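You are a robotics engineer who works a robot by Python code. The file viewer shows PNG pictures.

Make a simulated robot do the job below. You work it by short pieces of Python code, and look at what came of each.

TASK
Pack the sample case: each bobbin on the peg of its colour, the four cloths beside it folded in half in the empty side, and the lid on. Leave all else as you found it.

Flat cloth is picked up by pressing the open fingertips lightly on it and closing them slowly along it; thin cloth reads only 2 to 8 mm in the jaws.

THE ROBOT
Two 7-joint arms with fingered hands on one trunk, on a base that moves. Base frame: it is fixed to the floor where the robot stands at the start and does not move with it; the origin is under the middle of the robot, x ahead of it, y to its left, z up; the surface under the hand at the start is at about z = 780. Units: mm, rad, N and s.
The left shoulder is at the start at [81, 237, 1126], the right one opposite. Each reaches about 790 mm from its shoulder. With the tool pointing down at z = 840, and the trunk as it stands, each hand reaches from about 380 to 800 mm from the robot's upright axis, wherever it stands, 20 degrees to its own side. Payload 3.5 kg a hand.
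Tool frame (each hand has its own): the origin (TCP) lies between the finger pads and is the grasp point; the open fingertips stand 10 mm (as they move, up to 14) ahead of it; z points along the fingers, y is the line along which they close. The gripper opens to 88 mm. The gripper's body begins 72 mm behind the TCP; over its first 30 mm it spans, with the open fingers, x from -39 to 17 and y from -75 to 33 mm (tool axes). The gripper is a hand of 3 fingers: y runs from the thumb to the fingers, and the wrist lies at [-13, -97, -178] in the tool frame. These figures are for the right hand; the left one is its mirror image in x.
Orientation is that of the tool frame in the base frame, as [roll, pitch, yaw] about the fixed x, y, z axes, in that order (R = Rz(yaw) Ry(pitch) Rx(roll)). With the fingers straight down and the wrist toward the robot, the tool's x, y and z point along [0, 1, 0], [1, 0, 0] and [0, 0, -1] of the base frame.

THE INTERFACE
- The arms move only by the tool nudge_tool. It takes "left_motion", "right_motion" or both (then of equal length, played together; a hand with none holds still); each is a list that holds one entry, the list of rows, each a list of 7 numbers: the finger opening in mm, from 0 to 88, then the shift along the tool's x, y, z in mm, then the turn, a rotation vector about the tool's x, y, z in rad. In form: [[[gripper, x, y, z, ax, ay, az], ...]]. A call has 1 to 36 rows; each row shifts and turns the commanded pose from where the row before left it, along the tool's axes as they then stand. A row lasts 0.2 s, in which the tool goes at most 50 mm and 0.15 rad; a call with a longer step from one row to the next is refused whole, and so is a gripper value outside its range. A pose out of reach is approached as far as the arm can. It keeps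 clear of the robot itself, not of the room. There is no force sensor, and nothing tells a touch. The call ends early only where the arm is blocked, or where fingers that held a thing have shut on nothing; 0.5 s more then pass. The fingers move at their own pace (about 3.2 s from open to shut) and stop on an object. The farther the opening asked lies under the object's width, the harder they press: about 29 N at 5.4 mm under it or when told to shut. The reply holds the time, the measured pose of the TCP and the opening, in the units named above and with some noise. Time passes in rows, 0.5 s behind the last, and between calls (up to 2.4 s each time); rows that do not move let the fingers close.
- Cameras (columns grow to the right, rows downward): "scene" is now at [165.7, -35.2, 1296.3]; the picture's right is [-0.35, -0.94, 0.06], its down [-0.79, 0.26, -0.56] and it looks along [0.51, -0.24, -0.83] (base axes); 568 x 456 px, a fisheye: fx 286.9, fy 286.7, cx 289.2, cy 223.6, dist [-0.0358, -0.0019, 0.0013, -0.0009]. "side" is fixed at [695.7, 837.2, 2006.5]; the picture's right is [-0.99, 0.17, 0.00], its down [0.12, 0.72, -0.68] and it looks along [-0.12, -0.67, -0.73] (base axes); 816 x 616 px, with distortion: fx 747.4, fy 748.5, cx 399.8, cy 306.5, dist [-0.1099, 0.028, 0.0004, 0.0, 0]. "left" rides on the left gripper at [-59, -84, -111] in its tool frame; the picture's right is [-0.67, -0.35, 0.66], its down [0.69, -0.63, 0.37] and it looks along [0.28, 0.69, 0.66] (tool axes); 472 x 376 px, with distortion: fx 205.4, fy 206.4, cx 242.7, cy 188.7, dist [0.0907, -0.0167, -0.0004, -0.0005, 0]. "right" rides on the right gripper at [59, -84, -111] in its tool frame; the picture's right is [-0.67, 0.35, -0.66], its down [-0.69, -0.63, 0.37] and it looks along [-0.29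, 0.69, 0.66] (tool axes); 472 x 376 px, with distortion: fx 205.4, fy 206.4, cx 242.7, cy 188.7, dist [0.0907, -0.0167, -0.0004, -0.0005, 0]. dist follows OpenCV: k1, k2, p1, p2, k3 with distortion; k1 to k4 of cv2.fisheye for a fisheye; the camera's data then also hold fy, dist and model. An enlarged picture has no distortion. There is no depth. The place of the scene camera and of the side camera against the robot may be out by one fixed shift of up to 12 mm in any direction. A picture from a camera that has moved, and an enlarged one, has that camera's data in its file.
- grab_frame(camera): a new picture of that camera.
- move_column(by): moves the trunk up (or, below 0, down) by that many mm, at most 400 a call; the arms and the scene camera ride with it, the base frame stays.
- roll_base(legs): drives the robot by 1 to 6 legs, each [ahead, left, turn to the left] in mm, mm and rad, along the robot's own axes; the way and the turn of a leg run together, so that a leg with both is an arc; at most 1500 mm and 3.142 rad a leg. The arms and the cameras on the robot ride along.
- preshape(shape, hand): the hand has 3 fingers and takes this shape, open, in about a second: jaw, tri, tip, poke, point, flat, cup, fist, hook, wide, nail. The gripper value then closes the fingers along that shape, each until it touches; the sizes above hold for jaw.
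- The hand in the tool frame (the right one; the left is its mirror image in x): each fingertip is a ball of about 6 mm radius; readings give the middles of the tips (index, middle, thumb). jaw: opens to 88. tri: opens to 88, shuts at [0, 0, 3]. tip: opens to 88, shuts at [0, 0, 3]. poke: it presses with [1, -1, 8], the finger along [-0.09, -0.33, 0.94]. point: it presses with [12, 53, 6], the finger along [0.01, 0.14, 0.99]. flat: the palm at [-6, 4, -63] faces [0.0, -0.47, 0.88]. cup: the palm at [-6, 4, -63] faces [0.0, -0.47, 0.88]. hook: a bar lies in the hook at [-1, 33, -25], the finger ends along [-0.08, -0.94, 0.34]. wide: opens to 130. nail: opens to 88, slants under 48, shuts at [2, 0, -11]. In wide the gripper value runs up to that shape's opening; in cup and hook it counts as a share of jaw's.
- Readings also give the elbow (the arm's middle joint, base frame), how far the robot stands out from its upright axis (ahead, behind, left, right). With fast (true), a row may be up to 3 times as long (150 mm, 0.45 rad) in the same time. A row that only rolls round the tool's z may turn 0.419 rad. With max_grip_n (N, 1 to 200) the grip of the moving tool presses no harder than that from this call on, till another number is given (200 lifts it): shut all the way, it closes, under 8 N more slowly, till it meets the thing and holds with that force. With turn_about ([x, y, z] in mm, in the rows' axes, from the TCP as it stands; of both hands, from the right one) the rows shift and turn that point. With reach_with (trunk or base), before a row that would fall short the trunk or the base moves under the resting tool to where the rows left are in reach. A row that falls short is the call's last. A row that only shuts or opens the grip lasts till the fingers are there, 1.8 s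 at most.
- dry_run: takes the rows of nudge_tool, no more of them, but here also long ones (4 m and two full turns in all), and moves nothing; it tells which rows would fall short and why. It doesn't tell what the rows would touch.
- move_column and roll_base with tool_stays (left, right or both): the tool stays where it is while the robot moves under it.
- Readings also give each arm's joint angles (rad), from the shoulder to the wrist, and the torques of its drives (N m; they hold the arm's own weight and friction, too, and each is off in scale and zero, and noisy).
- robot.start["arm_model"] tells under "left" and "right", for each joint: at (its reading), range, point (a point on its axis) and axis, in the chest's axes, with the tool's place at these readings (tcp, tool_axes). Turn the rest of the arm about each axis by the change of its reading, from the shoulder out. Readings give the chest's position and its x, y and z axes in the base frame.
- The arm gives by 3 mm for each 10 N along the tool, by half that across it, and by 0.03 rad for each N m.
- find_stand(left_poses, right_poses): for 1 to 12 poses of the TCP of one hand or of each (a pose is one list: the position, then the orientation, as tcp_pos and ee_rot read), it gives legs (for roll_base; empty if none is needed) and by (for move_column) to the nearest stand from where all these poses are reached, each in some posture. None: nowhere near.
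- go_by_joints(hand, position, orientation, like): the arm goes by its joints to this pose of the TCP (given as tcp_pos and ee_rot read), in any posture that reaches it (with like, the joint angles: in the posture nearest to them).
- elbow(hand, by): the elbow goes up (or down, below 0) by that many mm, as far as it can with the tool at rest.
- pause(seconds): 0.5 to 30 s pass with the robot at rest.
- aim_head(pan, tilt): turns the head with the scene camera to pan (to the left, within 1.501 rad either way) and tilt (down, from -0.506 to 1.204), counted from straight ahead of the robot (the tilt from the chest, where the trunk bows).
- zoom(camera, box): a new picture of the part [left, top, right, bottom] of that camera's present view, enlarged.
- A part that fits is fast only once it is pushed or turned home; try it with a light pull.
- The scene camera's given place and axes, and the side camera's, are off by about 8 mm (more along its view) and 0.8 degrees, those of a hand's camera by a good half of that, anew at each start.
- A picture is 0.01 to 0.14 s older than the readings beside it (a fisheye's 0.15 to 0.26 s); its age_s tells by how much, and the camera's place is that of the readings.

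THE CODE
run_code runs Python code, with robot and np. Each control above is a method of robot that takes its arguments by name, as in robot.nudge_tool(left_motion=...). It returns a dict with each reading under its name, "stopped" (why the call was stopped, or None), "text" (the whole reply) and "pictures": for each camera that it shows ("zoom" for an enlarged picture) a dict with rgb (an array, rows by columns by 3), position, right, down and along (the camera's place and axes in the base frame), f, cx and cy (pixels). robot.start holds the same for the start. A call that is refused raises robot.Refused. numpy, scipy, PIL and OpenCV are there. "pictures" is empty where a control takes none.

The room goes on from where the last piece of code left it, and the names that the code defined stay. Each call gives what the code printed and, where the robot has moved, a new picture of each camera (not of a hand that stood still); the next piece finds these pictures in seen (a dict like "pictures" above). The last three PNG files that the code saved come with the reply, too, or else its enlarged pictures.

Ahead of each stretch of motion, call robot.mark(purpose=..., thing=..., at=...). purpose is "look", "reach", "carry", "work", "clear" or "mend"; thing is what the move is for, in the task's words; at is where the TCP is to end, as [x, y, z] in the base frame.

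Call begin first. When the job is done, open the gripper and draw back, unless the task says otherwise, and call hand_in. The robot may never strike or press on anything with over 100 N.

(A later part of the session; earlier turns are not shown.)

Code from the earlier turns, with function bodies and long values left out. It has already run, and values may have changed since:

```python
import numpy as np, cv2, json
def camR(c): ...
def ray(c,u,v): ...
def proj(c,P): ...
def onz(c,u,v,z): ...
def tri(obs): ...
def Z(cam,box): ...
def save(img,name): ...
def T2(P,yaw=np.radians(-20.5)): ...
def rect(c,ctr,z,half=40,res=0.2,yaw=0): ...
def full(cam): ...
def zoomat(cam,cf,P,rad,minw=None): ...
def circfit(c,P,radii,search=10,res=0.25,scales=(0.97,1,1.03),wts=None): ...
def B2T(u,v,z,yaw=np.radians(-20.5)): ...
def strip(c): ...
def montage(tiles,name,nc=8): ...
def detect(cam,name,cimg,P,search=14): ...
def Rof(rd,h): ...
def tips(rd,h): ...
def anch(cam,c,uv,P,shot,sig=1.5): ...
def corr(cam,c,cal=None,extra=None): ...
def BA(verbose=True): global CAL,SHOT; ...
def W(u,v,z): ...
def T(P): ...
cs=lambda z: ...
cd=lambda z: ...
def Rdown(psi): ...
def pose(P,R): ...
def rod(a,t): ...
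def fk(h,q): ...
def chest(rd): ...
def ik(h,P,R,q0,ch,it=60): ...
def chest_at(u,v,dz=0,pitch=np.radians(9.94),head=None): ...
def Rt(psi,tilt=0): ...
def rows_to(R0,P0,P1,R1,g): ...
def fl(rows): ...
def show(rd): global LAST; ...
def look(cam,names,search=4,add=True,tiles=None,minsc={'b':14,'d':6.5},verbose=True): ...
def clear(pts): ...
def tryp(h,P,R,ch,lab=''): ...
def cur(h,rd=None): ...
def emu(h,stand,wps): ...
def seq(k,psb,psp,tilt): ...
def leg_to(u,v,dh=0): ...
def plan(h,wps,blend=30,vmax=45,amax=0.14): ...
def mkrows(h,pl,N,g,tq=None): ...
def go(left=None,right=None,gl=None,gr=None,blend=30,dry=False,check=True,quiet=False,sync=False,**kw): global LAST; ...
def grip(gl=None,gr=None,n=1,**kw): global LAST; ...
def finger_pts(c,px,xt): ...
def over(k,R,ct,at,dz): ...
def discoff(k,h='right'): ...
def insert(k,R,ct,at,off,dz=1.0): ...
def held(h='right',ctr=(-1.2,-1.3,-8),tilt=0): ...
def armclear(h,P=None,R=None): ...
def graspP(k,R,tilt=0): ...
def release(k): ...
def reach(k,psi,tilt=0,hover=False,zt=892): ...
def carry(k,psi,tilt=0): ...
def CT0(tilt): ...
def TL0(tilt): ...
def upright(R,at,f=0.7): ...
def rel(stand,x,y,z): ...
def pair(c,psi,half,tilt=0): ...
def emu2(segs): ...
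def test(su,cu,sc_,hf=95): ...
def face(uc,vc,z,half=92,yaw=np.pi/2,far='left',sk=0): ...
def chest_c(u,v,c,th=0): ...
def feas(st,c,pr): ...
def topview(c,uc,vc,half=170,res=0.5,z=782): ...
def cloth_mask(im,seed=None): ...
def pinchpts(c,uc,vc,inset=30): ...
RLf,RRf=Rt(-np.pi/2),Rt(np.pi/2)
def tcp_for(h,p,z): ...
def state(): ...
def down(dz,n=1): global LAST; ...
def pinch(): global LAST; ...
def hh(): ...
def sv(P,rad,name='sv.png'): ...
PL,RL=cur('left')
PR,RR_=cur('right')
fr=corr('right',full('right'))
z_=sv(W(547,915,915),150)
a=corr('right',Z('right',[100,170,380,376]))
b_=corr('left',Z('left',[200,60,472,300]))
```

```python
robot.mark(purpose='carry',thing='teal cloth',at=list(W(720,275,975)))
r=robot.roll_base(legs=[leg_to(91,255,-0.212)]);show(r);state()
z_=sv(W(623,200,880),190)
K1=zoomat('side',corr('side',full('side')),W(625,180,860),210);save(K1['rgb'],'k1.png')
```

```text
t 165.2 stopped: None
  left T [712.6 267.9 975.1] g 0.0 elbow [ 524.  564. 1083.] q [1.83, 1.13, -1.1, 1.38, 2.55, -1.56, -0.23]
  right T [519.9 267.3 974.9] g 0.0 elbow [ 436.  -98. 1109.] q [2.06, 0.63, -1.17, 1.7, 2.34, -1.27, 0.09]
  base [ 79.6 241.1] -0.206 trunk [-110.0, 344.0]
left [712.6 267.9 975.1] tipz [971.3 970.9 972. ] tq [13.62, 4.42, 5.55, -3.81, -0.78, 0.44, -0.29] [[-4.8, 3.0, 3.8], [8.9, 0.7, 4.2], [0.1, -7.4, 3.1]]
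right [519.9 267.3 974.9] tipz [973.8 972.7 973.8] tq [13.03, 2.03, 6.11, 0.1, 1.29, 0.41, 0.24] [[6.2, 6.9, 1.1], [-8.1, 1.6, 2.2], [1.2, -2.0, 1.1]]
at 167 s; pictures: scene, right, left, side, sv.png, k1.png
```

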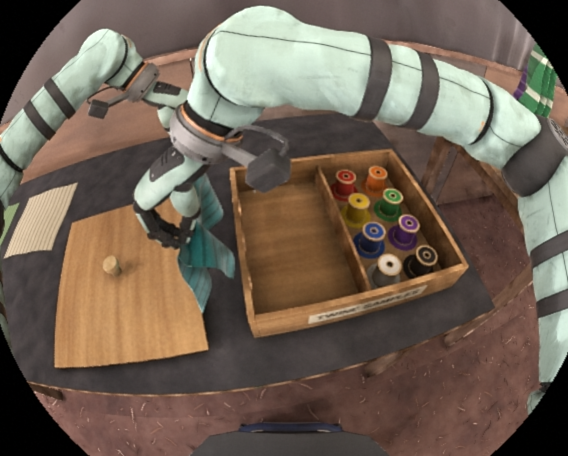

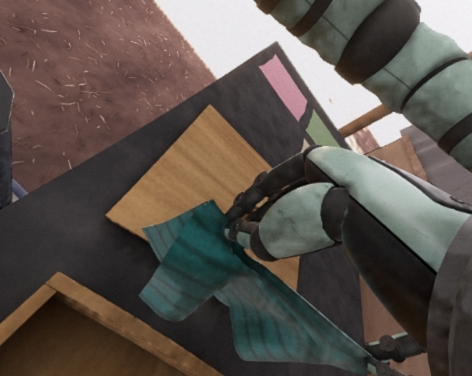

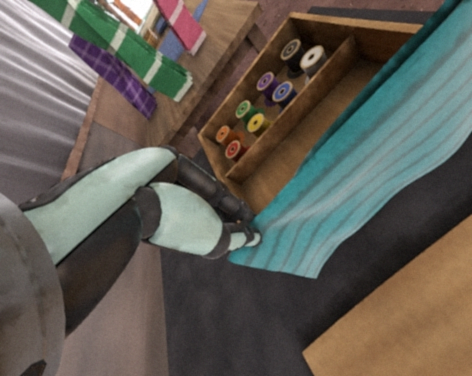

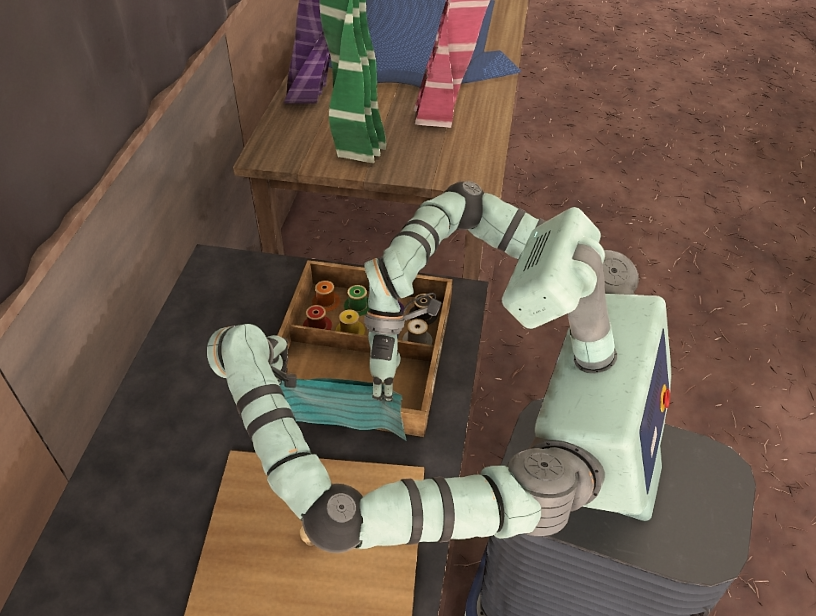

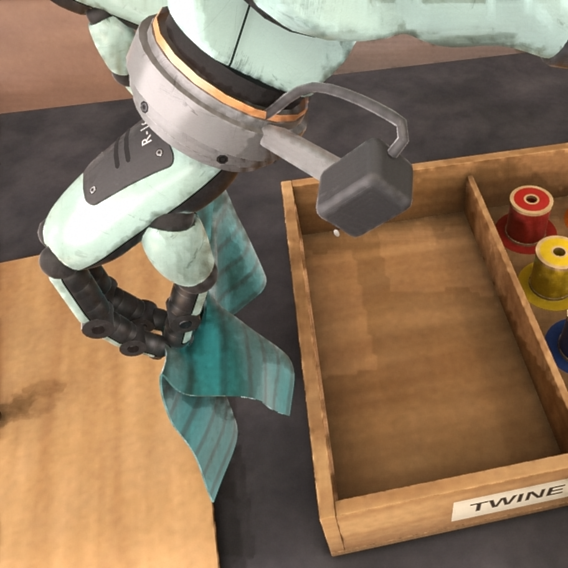

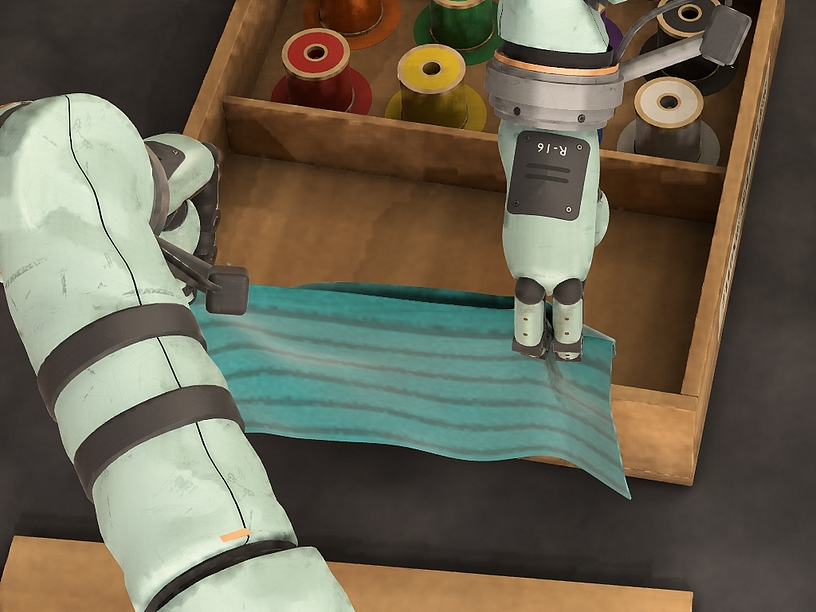

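```python
zq=sv(W(520,267,1000),50,'q.png')
def prof(c,px,h='right',xt=3):
    P,R=cur(h);o,d=ray(c,*px);o=R.T@(o-P);d=R.T@d;return (o+d*(xt-o[0])/d[0]).round(0)
for px in [(192,345),(203,322),(209,298),(216,275),(209,243),(205,215)]: print(px,prof(z_,px))
for px in [(125,350),(87,335),(42,262)]: print('f',px,prof(z_,px,xt=0))
cd1=corr('side',K1)
for n,a,b2 in [('left wall near outer',(331,512),(700,396)),('div far',(469,177),(226,96))]:
    print(n,T(tri([(z_,*a),(cd1,*b2)])[0]))
print('div left face top',T(onz(cd1,226,101,835)),T(onz(cd1,722,174,835)),'floor',T(onz(cd1,230,152,788)),T(onz(cd1,716,223,788)))
print('left wall',T(onz(z_,281,182,852)),T(onz(z_,292,188,852)),T(onz(z_,319,518,852)),T(onz(z_,336,500,852)))
```

```text
(192, 345) [ 3. -6.  7.]
(203, 322) [  3. -15. -10.]
(209, 298) [  3. -22. -26.]
(216, 275) [  3. -29. -41.]
(209, 243) [  3. -31. -61.]
(205, 215) [  3. -34. -76.]
f (125, 350) [ 0. 27.  5.]
f (87, 335) [  0.  39. -11.]
f (42, 262) [ -0.  37. -61.]
left wall near outer [458.4 209.6 858.5]
div far [776.8  31.6 836.6]
div left face top [777.   32.4 835. ] [472.1  33.7 835. ] floor [779.4  33.2 788. ] [474.2  33.1 788. ]
left wall [788.  216.2 852. ] [776.8 206.7 852. ] [460.1 217.2 852. ] [469.  205.6 852. ]
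at 167 s; pictures: q.png
```

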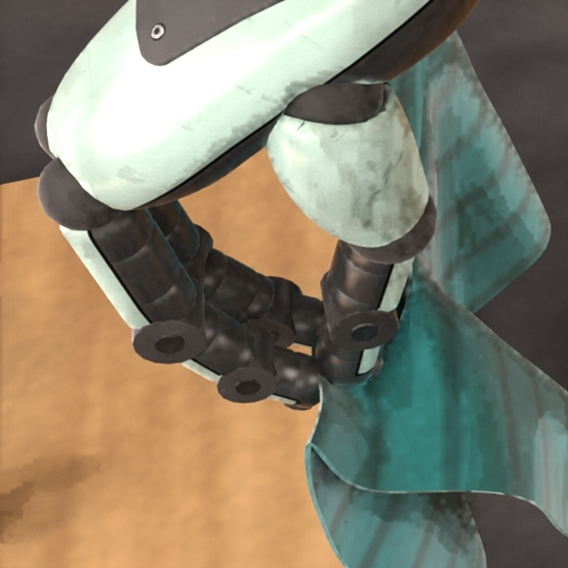

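```python
def both(path,uL,uR,blend=25,**kw):
    return go(left=[(W(uL,v,z),RLf,s) for v,z,s in path],right=[(W(uR,v,z),RRf,s) for v,z,s in path],sync=True,blend=blend,**kw)
robot.mark(purpose='carry',thing='teal cloth',at=list(W(719,77,804)))
uL,uR=719,527
both([(275,905,25),(200,884,20),(150,835,16)],uL,uR)
z_=sv(W(623,160,830),170)
K1=zoomat('side',corr('side',full('side')),W(625,160,830),190);save(K1['rgb'],'k1.png')
```

```text
t 170.2 stopped: None
  left T [718.1 149.7 835. ] g 0.0 elbow [ 554.  477. 1012.] q [1.69, 0.78, -1.18, 1.24, 2.22, -1.23, -0.29]
  right T [527.3 150.6 835.6] g 0.0 elbow [ 397. -198. 1017.] q [1.67, 0.9, -1.22, 1.92, 2.15, -1.15, -0.18]
  base [ 79.5 241.1] -0.206 trunk [-110.0, 344.0]
   ["left joints allow a turn about the tool's z of: [0.698, -2.793]", "right joints allow a turn about the tool's z of: [2.793, -1.222]"]
  err left [-0.9 -0.3  0. ] [2. 1. 2.] rows 12
  err right [0.3 0.6 0.6] [4. 1. 5.] rows 12
at 171 s; pictures: scene, right, left, side, sv.png, k1.png
```

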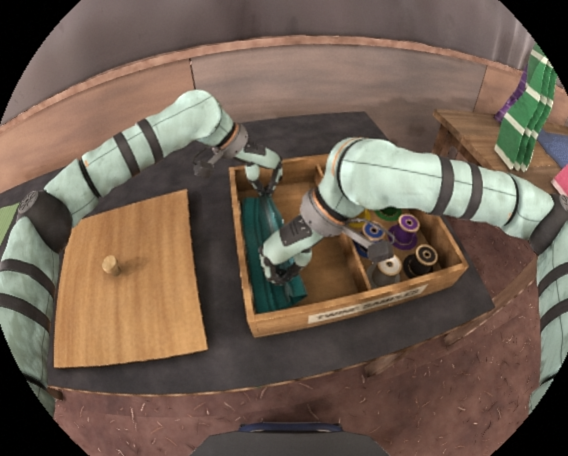

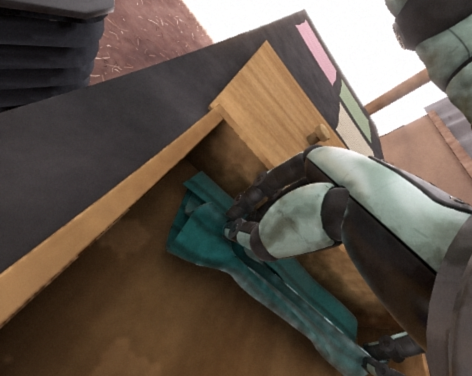

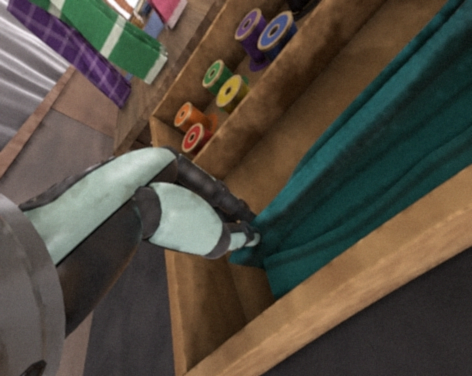

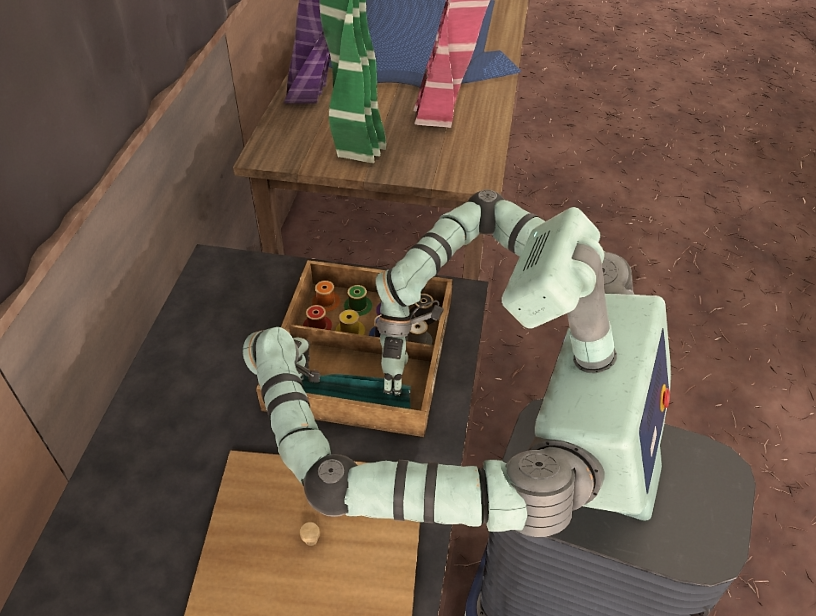

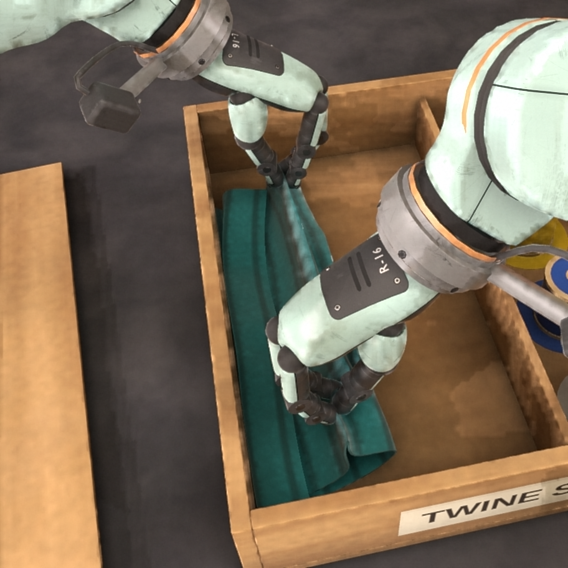

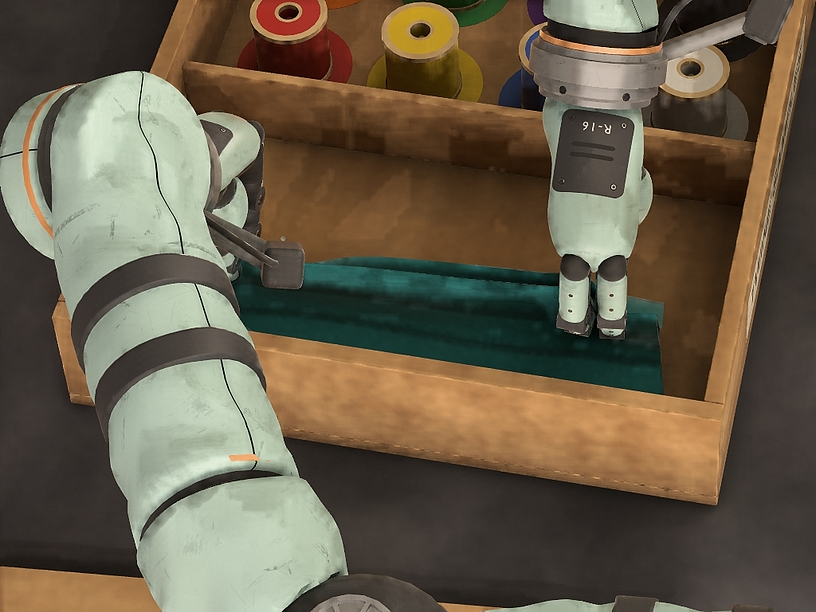

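```python
both([(100,812,14),(76,804,10)],uL,uR)
z_=sv(W(623,120,800),170)
K1=zoomat('side',corr('side',full('side')),W(625,120,810),190);save(K1['rgb'],'k1.png')
```

```text
t 172.9 stopped: None
  left T [718.7  75.  803.7] g 0.0 elbow [551. 401. 993.] q [1.72, 0.52, -1.19, 0.97, 2.15, -1.2, -0.34]
  right T [527.2  74.8 804. ] g 0.0 elbow [ 353. -243. 1000.] q [1.52, 1.07, -1.17, 1.94, 2.2, -1.18, -0.38]
  base [ 79.5 241.1] -0.206 trunk [-110.0, 344.0]
   ["left joints allow a turn about the tool's z of: [0.349, -2.269]", "right joints allow a turn about the tool's z of: [2.094, -1.222]"]
  err left [-0.3 -1.  -0.3] [2. 1. 2.] rows 8
  err right [ 0.2 -1.2  0. ] [-6. -7.  0.] rows 8
at 173 s; pictures: scene, right, left, side, sv.png, k1.png
```

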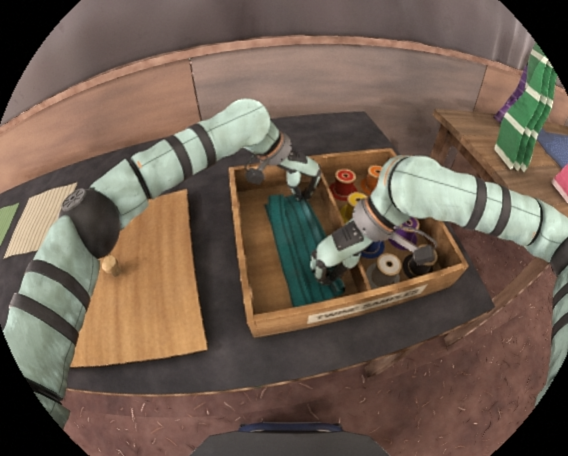

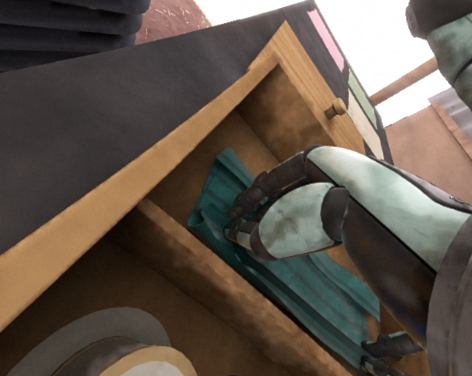

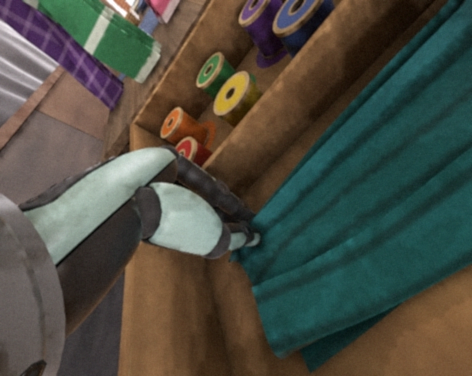

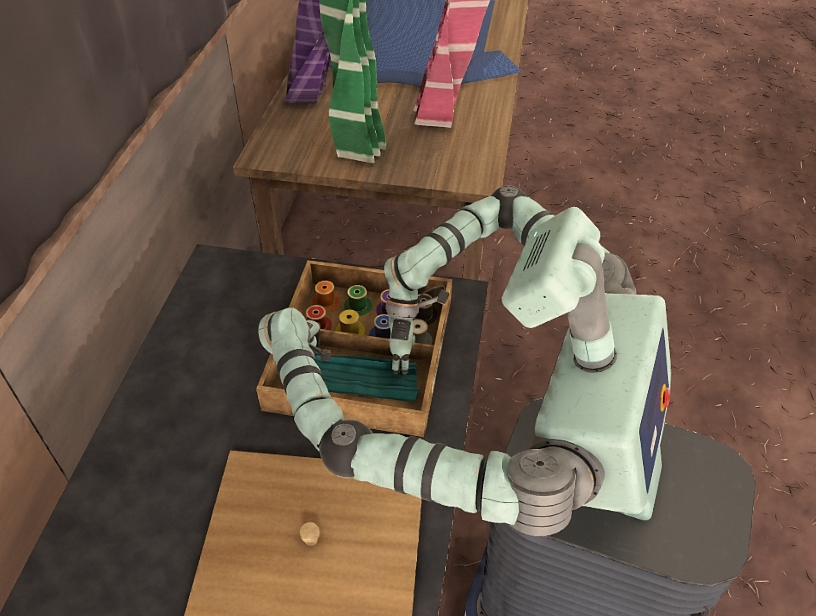

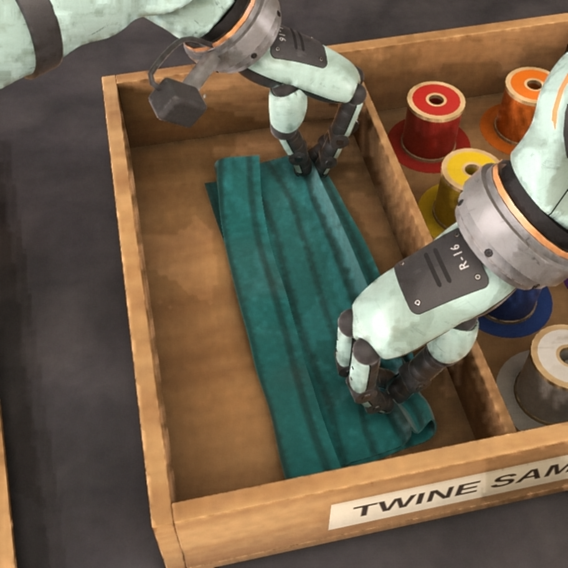

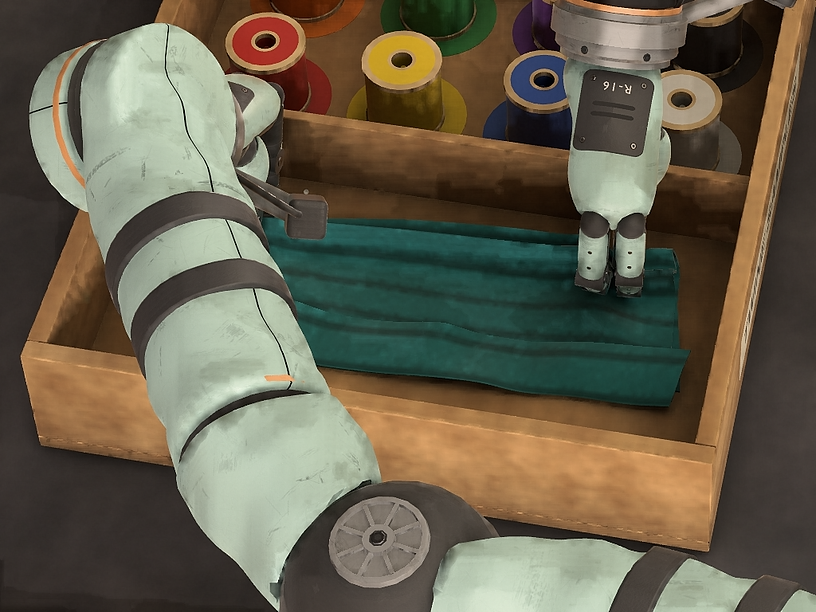

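```python
robot.mark(purpose='mend',thing='teal cloth',at=list(W(719,77,804)))
both([(150,930,25),(190,985,25),(265,985,25),(268,900,22),(157,887,18)],uL,uR,blend=22)
z_=sv(W(623,160,830),170)
K1=zoomat('side',corr('side',full('side')),W(625,160,830),190);save(K1['rgb'],'k1.png')
```

```text
t 177.8 stopped: None
  left T [718.5 158.2 886.5] g 0.0 elbow [ 552.  483. 1036.] q [1.75, 0.81, -1.13, 1.25, 2.28, -1.35, -0.24]
  right T [527.9 157.9 887.1] g 0.0 elbow [ 400. -191. 1053.] q [1.79, 0.9, -1.2, 1.9, 2.27, -1.21, -0.13]
  base [ 79.5 241.1] -0.206 trunk [-110.0, 344.0]
   ["left joints allow a turn about the tool's z of: [0.698, -2.793]", "right joints allow a turn about the tool's z of: [2.793, -0.873]"]
  err left [-0.5  1.2 -0.5] [-1.  1. -5.] rows 22
  err right [0.9 0.9 0.1] [ 2.  5. -2.] rows 22
at 178 s; pictures: scene, right, left, side, sv.png, k1.png
```

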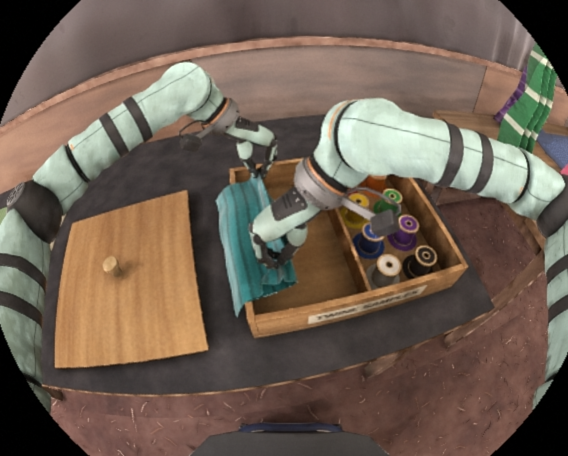

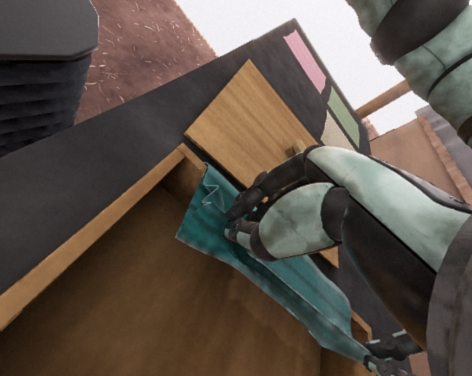

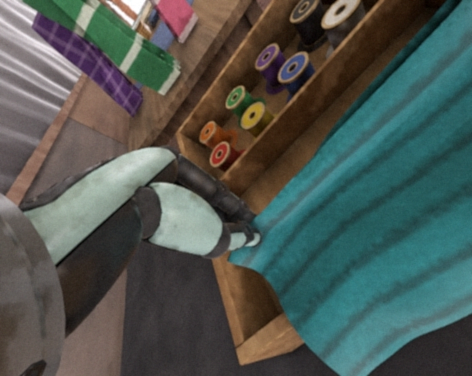

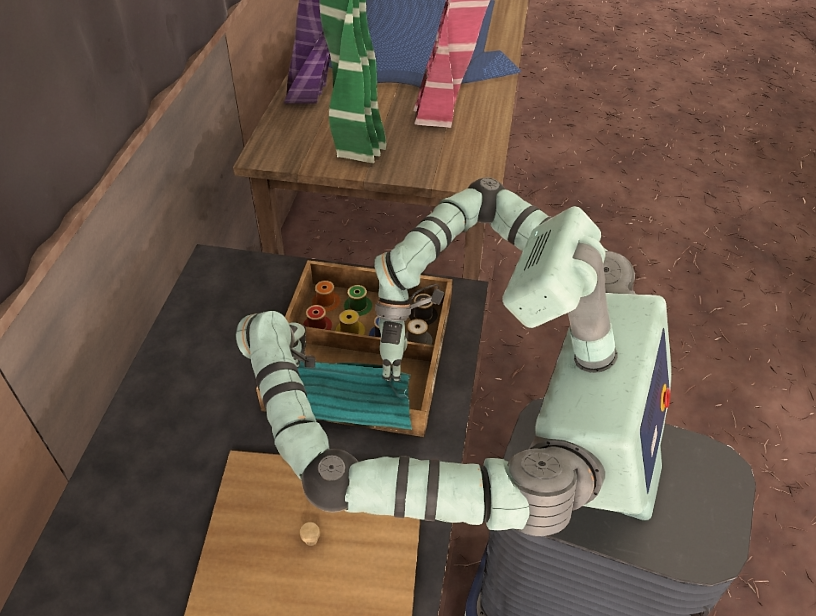

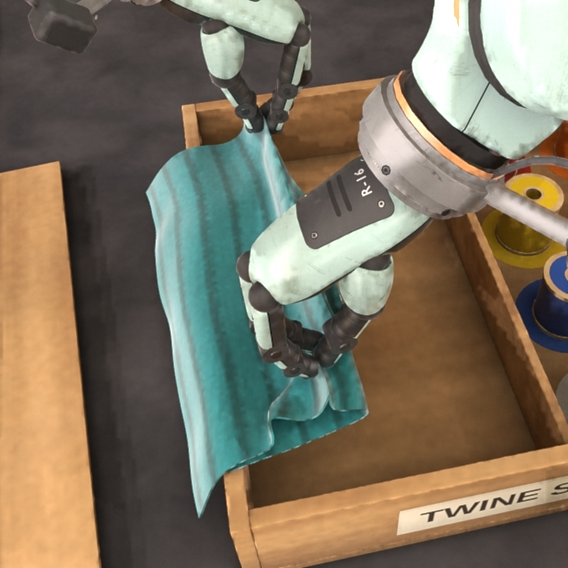

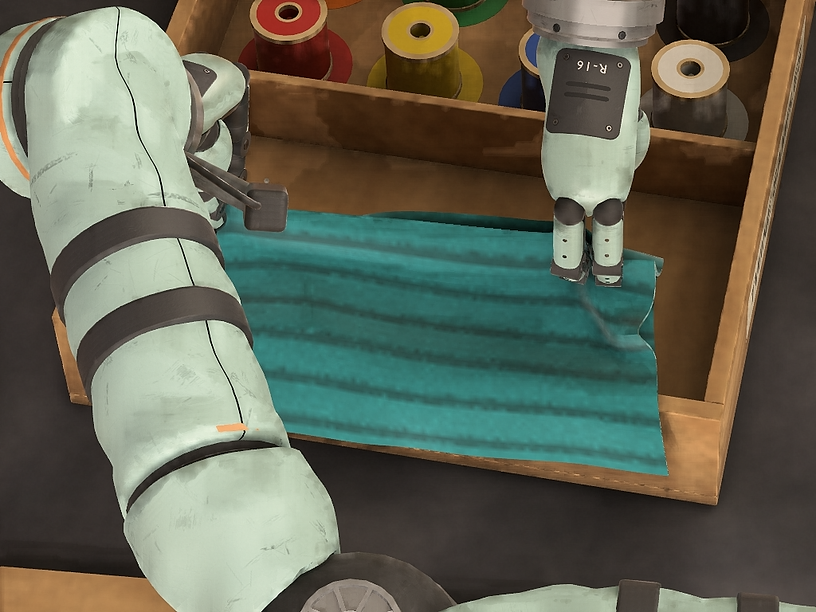

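```python
both([(105,838,13),(76,805,11)],uL,uR)
z_=sv(W(623,120,800),170)
K1=zoomat('side',corr('side',full('side')),W(625,120,810),190);save(K1['rgb'],'k1.png')
```

```text
t 181.1 stopped: None
  left T [719.3  74.6 804.8] g 0.0 elbow [551. 401. 995.] q [1.72, 0.52, -1.2, 0.97, 2.16, -1.19, -0.34]
  right T [526.9  74.9 805.4] g 0.0 elbow [ 353. -243. 1003.] q [1.52, 1.07, -1.18, 1.94, 2.21, -1.17, -0.39]
  base [ 79.5 241.1] -0.206 trunk [-110.0, 344.0]
   ["left joints allow a turn about the tool's z of: [0.349, -2.269]", "right joints allow a turn about the tool's z of: [2.269, -1.222]"]
  err left [ 0.3 -1.4 -0.2] [-3. -3.  2.] rows 11
  err right [-0.1 -1.1  0.4] [-1. -3.  1.] rows 11
at 181 s; pictures: scene, right, left, side, sv.png, k1.png
```

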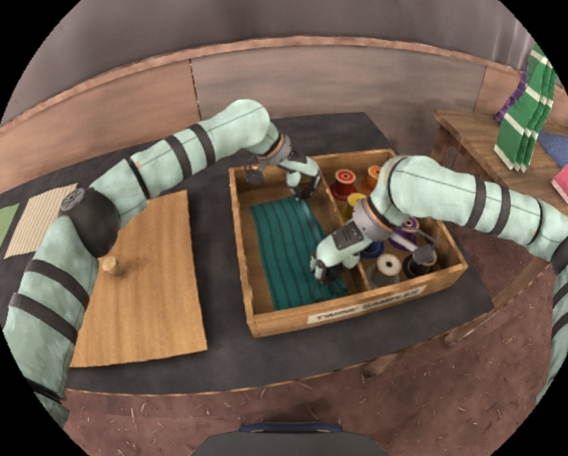

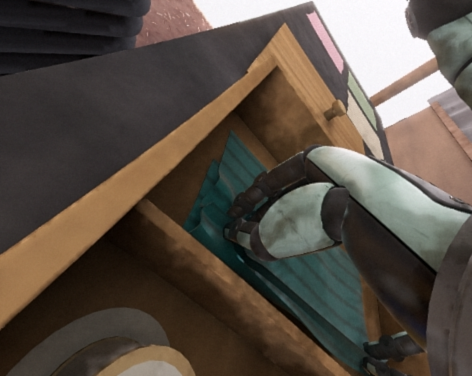

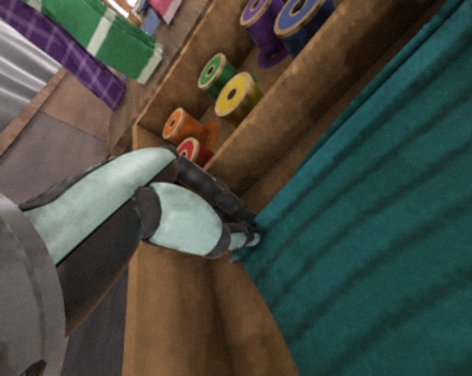

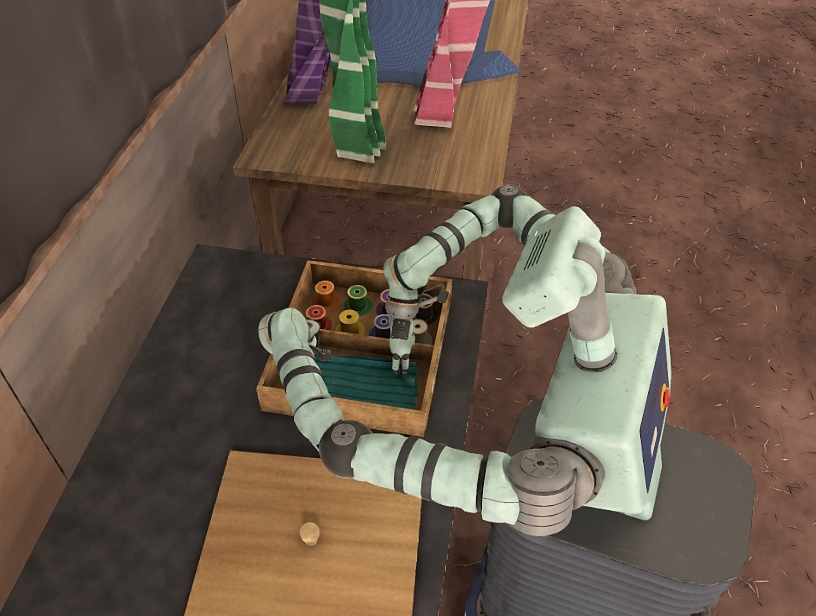

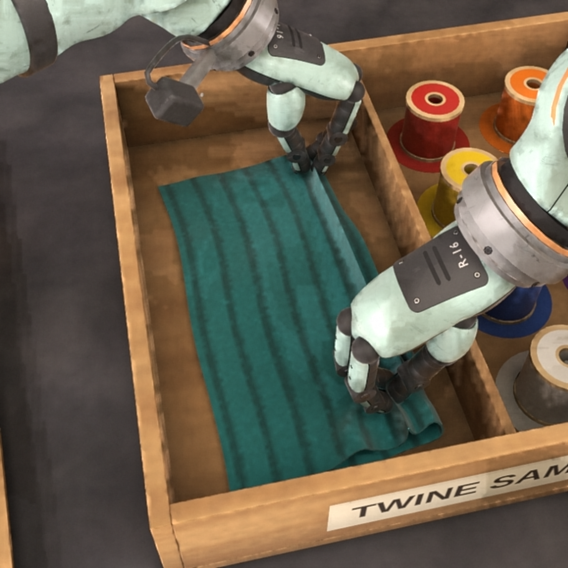

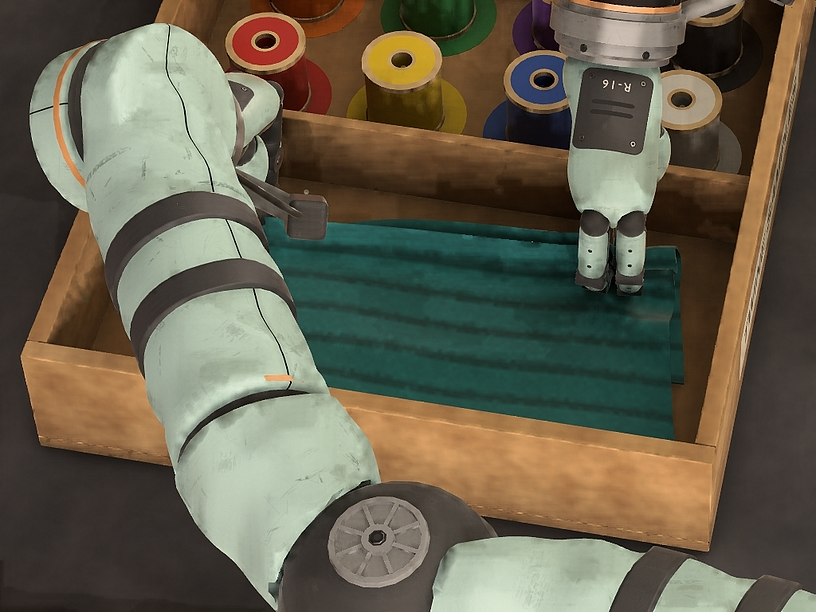

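```python
cd1=corr('side',K1)
for n,p,z in [('bottom corner',(683,383),790),('belly',(680,255),795),('top edge seen to',(672,438),792)]: print(n,T(onz(cd1,*p,z)))
for n,p,z in [('top far corner',(160,187),792),('top near',(228,489),792),('belly',(441,428),795)]: print(n,T(onz(z_,*p,z)))
a=corr('right',Z('right',[150,110,330,290]));b_=corr('left',Z('left',[190,150,420,376]));K3=Z('side',[385,360,445,415])
save(np.hstack([cv2.resize(cv2.convertScaleAbs(a['rgb'],alpha=1.7),None,fx=1.4,fy=1.4),cv2.resize(cv2.convertScaleAbs(b_['rgb'],alpha=1.7),None,fx=1.4,fy=1.4)]),'hh.png');save(cv2.convertScaleAbs(K3['rgb'],alpha=1.6),'k1.png')
```

```text
bottom corner [486.2 128.1 790. ]
belly [500.7  52.6 795. ]
top edge seen to [485.7 163.  792. ]
top far corner [729.  187.1 792. ]
top near [495.  177.9 792. ]
belly [503.5  53.  795. ]
at 181 s; pictures: hh.png, k1.png
```

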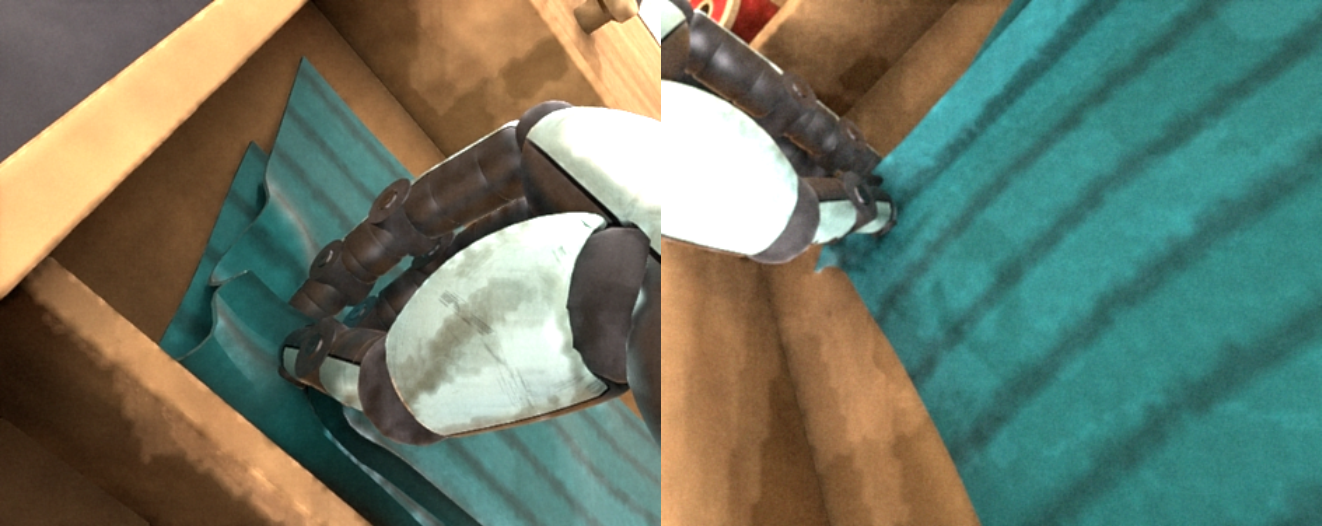

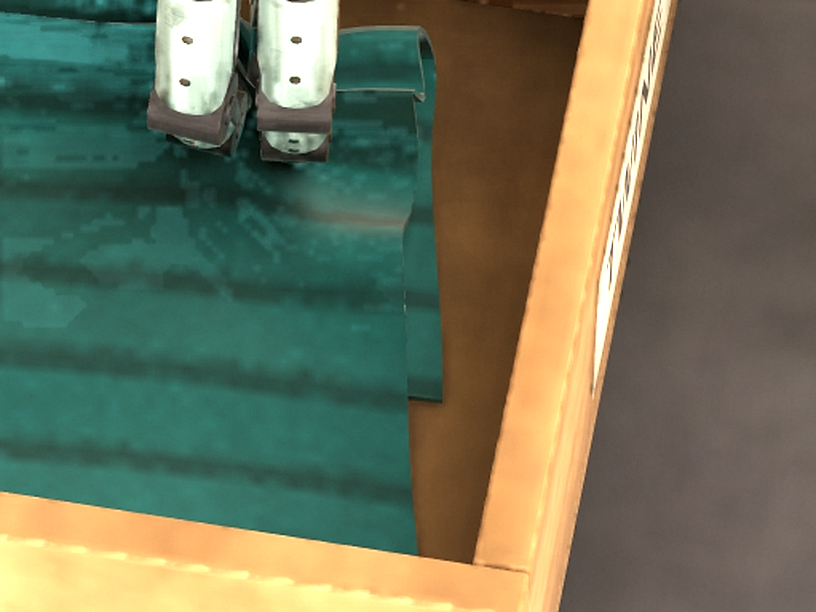

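```python
robot.mark(purpose='mend',thing='teal cloth',at=list(W(719,160,804)))
both([(75,900,22),(55,972,22),(0,975,18)],uL,uR,blend=25)
z_=sv(W(623,10,910),160)
K1=zoomat('side',corr('side',full('side')),W(625,20,900),190);save(K1['rgb'],'k1.png')
```

```text
left hand would fall short: row 11, 12 (row 11: the arm is stretched; short by 10.0 mm and 0.0 rad; no clear posture reaches the last pose from here; it does with the base 100.0 mm ahead and 0.0 to the left; it does with the tool turned by [-0.175, -0.489, 0.0] rad about the base axes; with reach_with the robot looks for a place from which the rows are in reach)
left fingertips at the last pose, as now bent (base frame): [[671.0, -247.0, 972.0], [685.0, -250.0, 973.0], [680.0, -238.0, 973.0]]
right fingertips at the last pose, as now bent (base frame): [[491.0, -172.0, 972.0], [503.0, -183.0, 971.0], [492.0, -183.0, 973.0]]
Traceback (most recent call last):
  File "code59", line 3, in <module>
    both([(75,900,22),(55,972,22),(0,975,18)],uL,uR,blend=25)
    ~~~~^^^^^^^^^^^^^^^^^^^^^^^^^^^^^^^^^^^^^^^^^^^^^^^^^^^^^
  File "code54", line 3, in both
    return go(left=[(W(uL,v,z),RLf,s) for v,z,s in path],right=[(W(uR,v,z),RRf,s) for v,z,s in path],sync=True,blend=blend,**kw)
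  File "code20", line 39, in go
    if 'short' in t: print(t);raise RuntimeError('dry run falls short')
                              ^^^^^^^^^^^^^^^^^^^^^^^^^^^^^^^^^^^^^^^^^
RuntimeError: dry run falls short
at 181 s; pictures: scene, side
```

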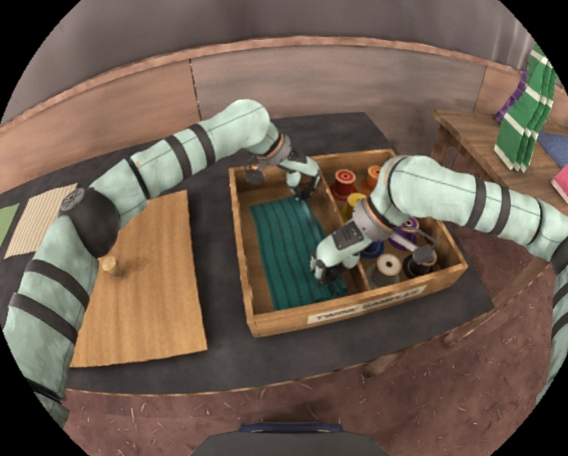

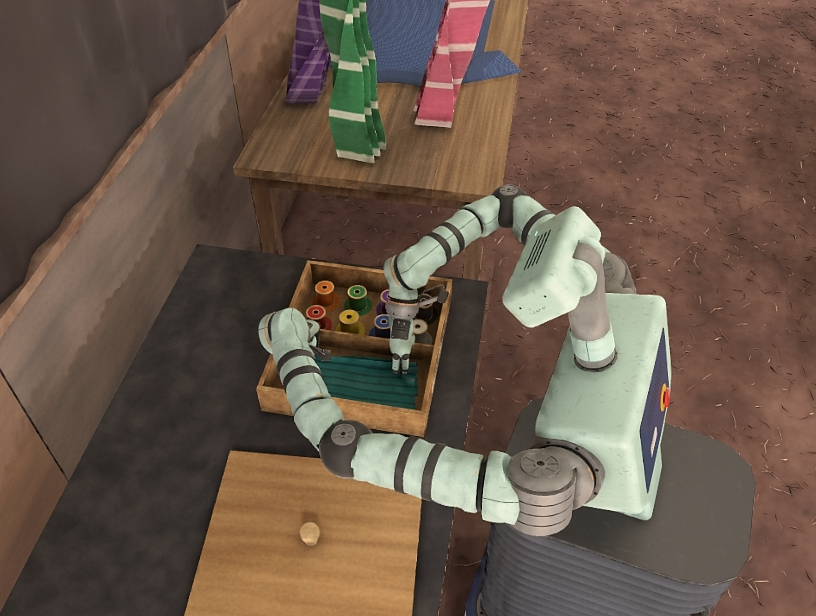

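```python
def both2(path,uL,uR,blend=25,**kw):
    # path: v, z, speed, lean of left, lean of right (lean>0: tips point toward -v)
    return go(left=[(W(uL,v,z),Rt(-np.pi/2,a),s) for v,z,s,a,b in path],right=[(W(uR,v,z),Rt(np.pi/2,-b),s) for v,z,s,a,b in path],sync=True,blend=blend,**kw)
both2([(75,900,22,0.15,0),(50,972,22,0.3,0),(0,972,18,0.35,0)],uL,uR)
z_=sv(W(623,10,910),160)
K1=zoomat('side',corr('side',full('side')),W(625,20,900),190);save(K1['rgb'],'k1.png')
```

```text
t 183.9 stopped: None
  left T [719.7   0.  972.4] g 0.0 elbow [ 546.  367. 1047.] q [1.89, 0.45, -0.99, 0.83, 2.31, -1.18, -0.39]
  right T [527.3  -0.2 971.2] g 0.0 elbow [ 311. -266. 1091.] q [1.8, 1.31, -1.09, 1.82, 2.76, -1.56, -0.37]
  base [ 79.5 241.2] -0.206 trunk [-110.0, 344.0]
   ["left joints allow a turn about the tool's z of: [0.175, -2.094]", "right joints allow a turn about the tool's z of: [3.316, -0.175]"]
  err left [0.7 0.  0.4] [ 4.  4. -0.] rows 12
  err right [ 0.3 -0.2 -0.8] [ 5.  3. -5.] rows 12
at 187 s; pictures: scene, right, left, side, sv.png, k1.png
```

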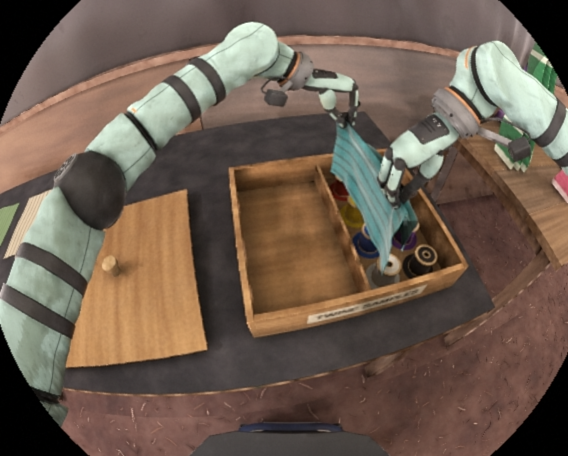

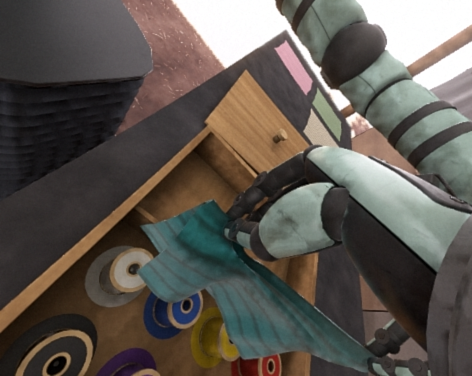

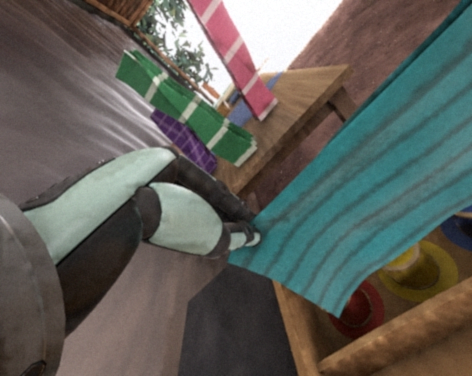

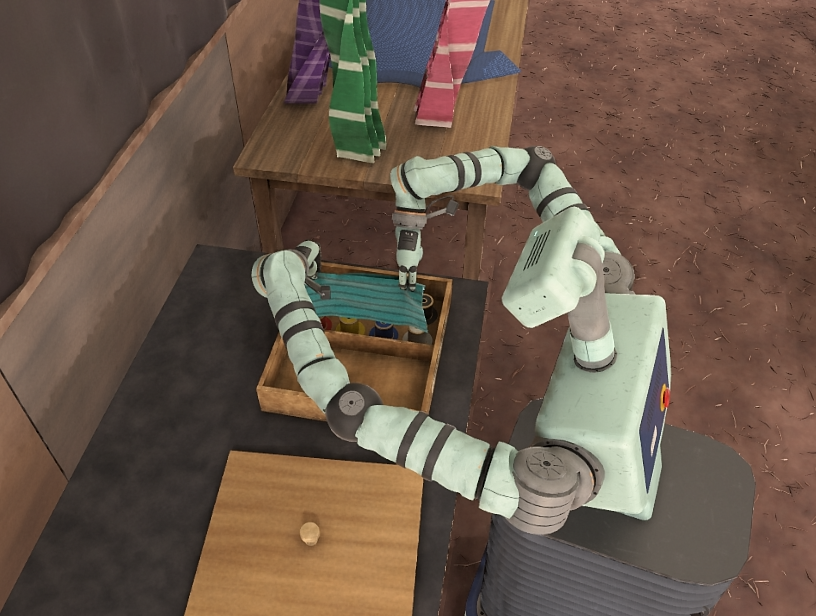

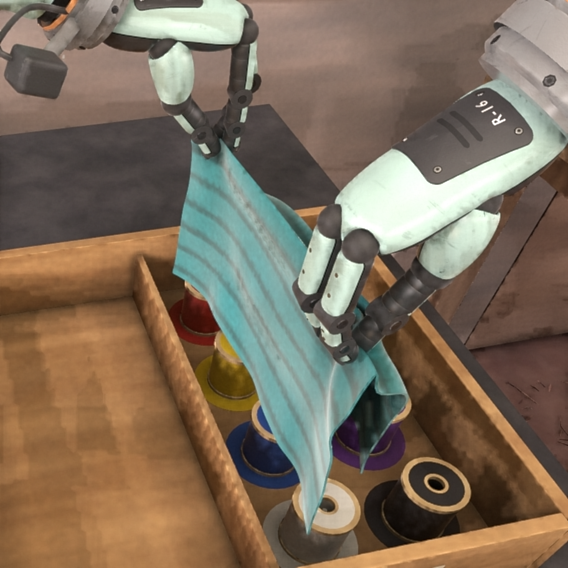

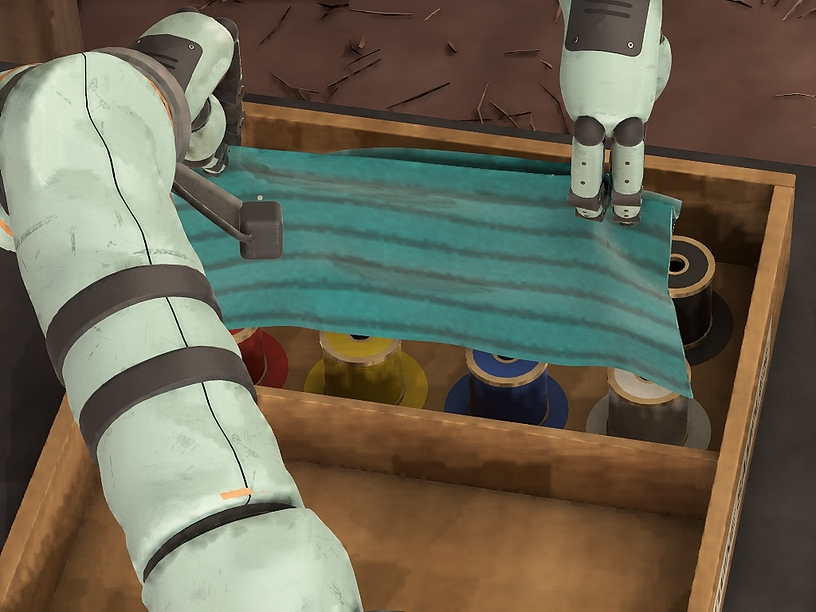

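```python
both2([(8,935,16,0.35,0),(62,888,15,0.28,-0.05),(135,816,13,0.0,-0.2),(163,804,10,-0.1,-0.25)],uL,uR,blend=18)
z_=sv(W(623,120,800),170)
K1=zoomat('side',corr('side',full('side')),W(625,120,810),190);save(K1['rgb'],'k1.png')
```

```text
t 192.0 stopped: None
  left T [719.5 163.4 803.8] g 0.0 elbow [ 553.  473. 1005.] q [1.68, 0.76, -1.23, 1.22, 2.17, -1.26, -0.28]
  right T [526.9 162.6 804.2] g 0.0 elbow [ 377. -213.  966.] q [1.46, 0.9, -1.15, 1.9, 2.15, -0.94, -0.46]
  base [ 79.5 241.1] -0.206 trunk [-110.0, 344.0]
   ["left joints allow a turn about the tool's z of: [0.698, -2.793]", "right joints allow a turn about the tool's z of: [0.349, -4.014]"]
  err left [ 0.5  0.4 -0.2] [-5. -1. -0.] rows 19
  err right [-0.1 -0.4  0.2] [-9. -2.  4.] rows 19
at 192 s; pictures: scene, right, left, side, sv.png, k1.png
```

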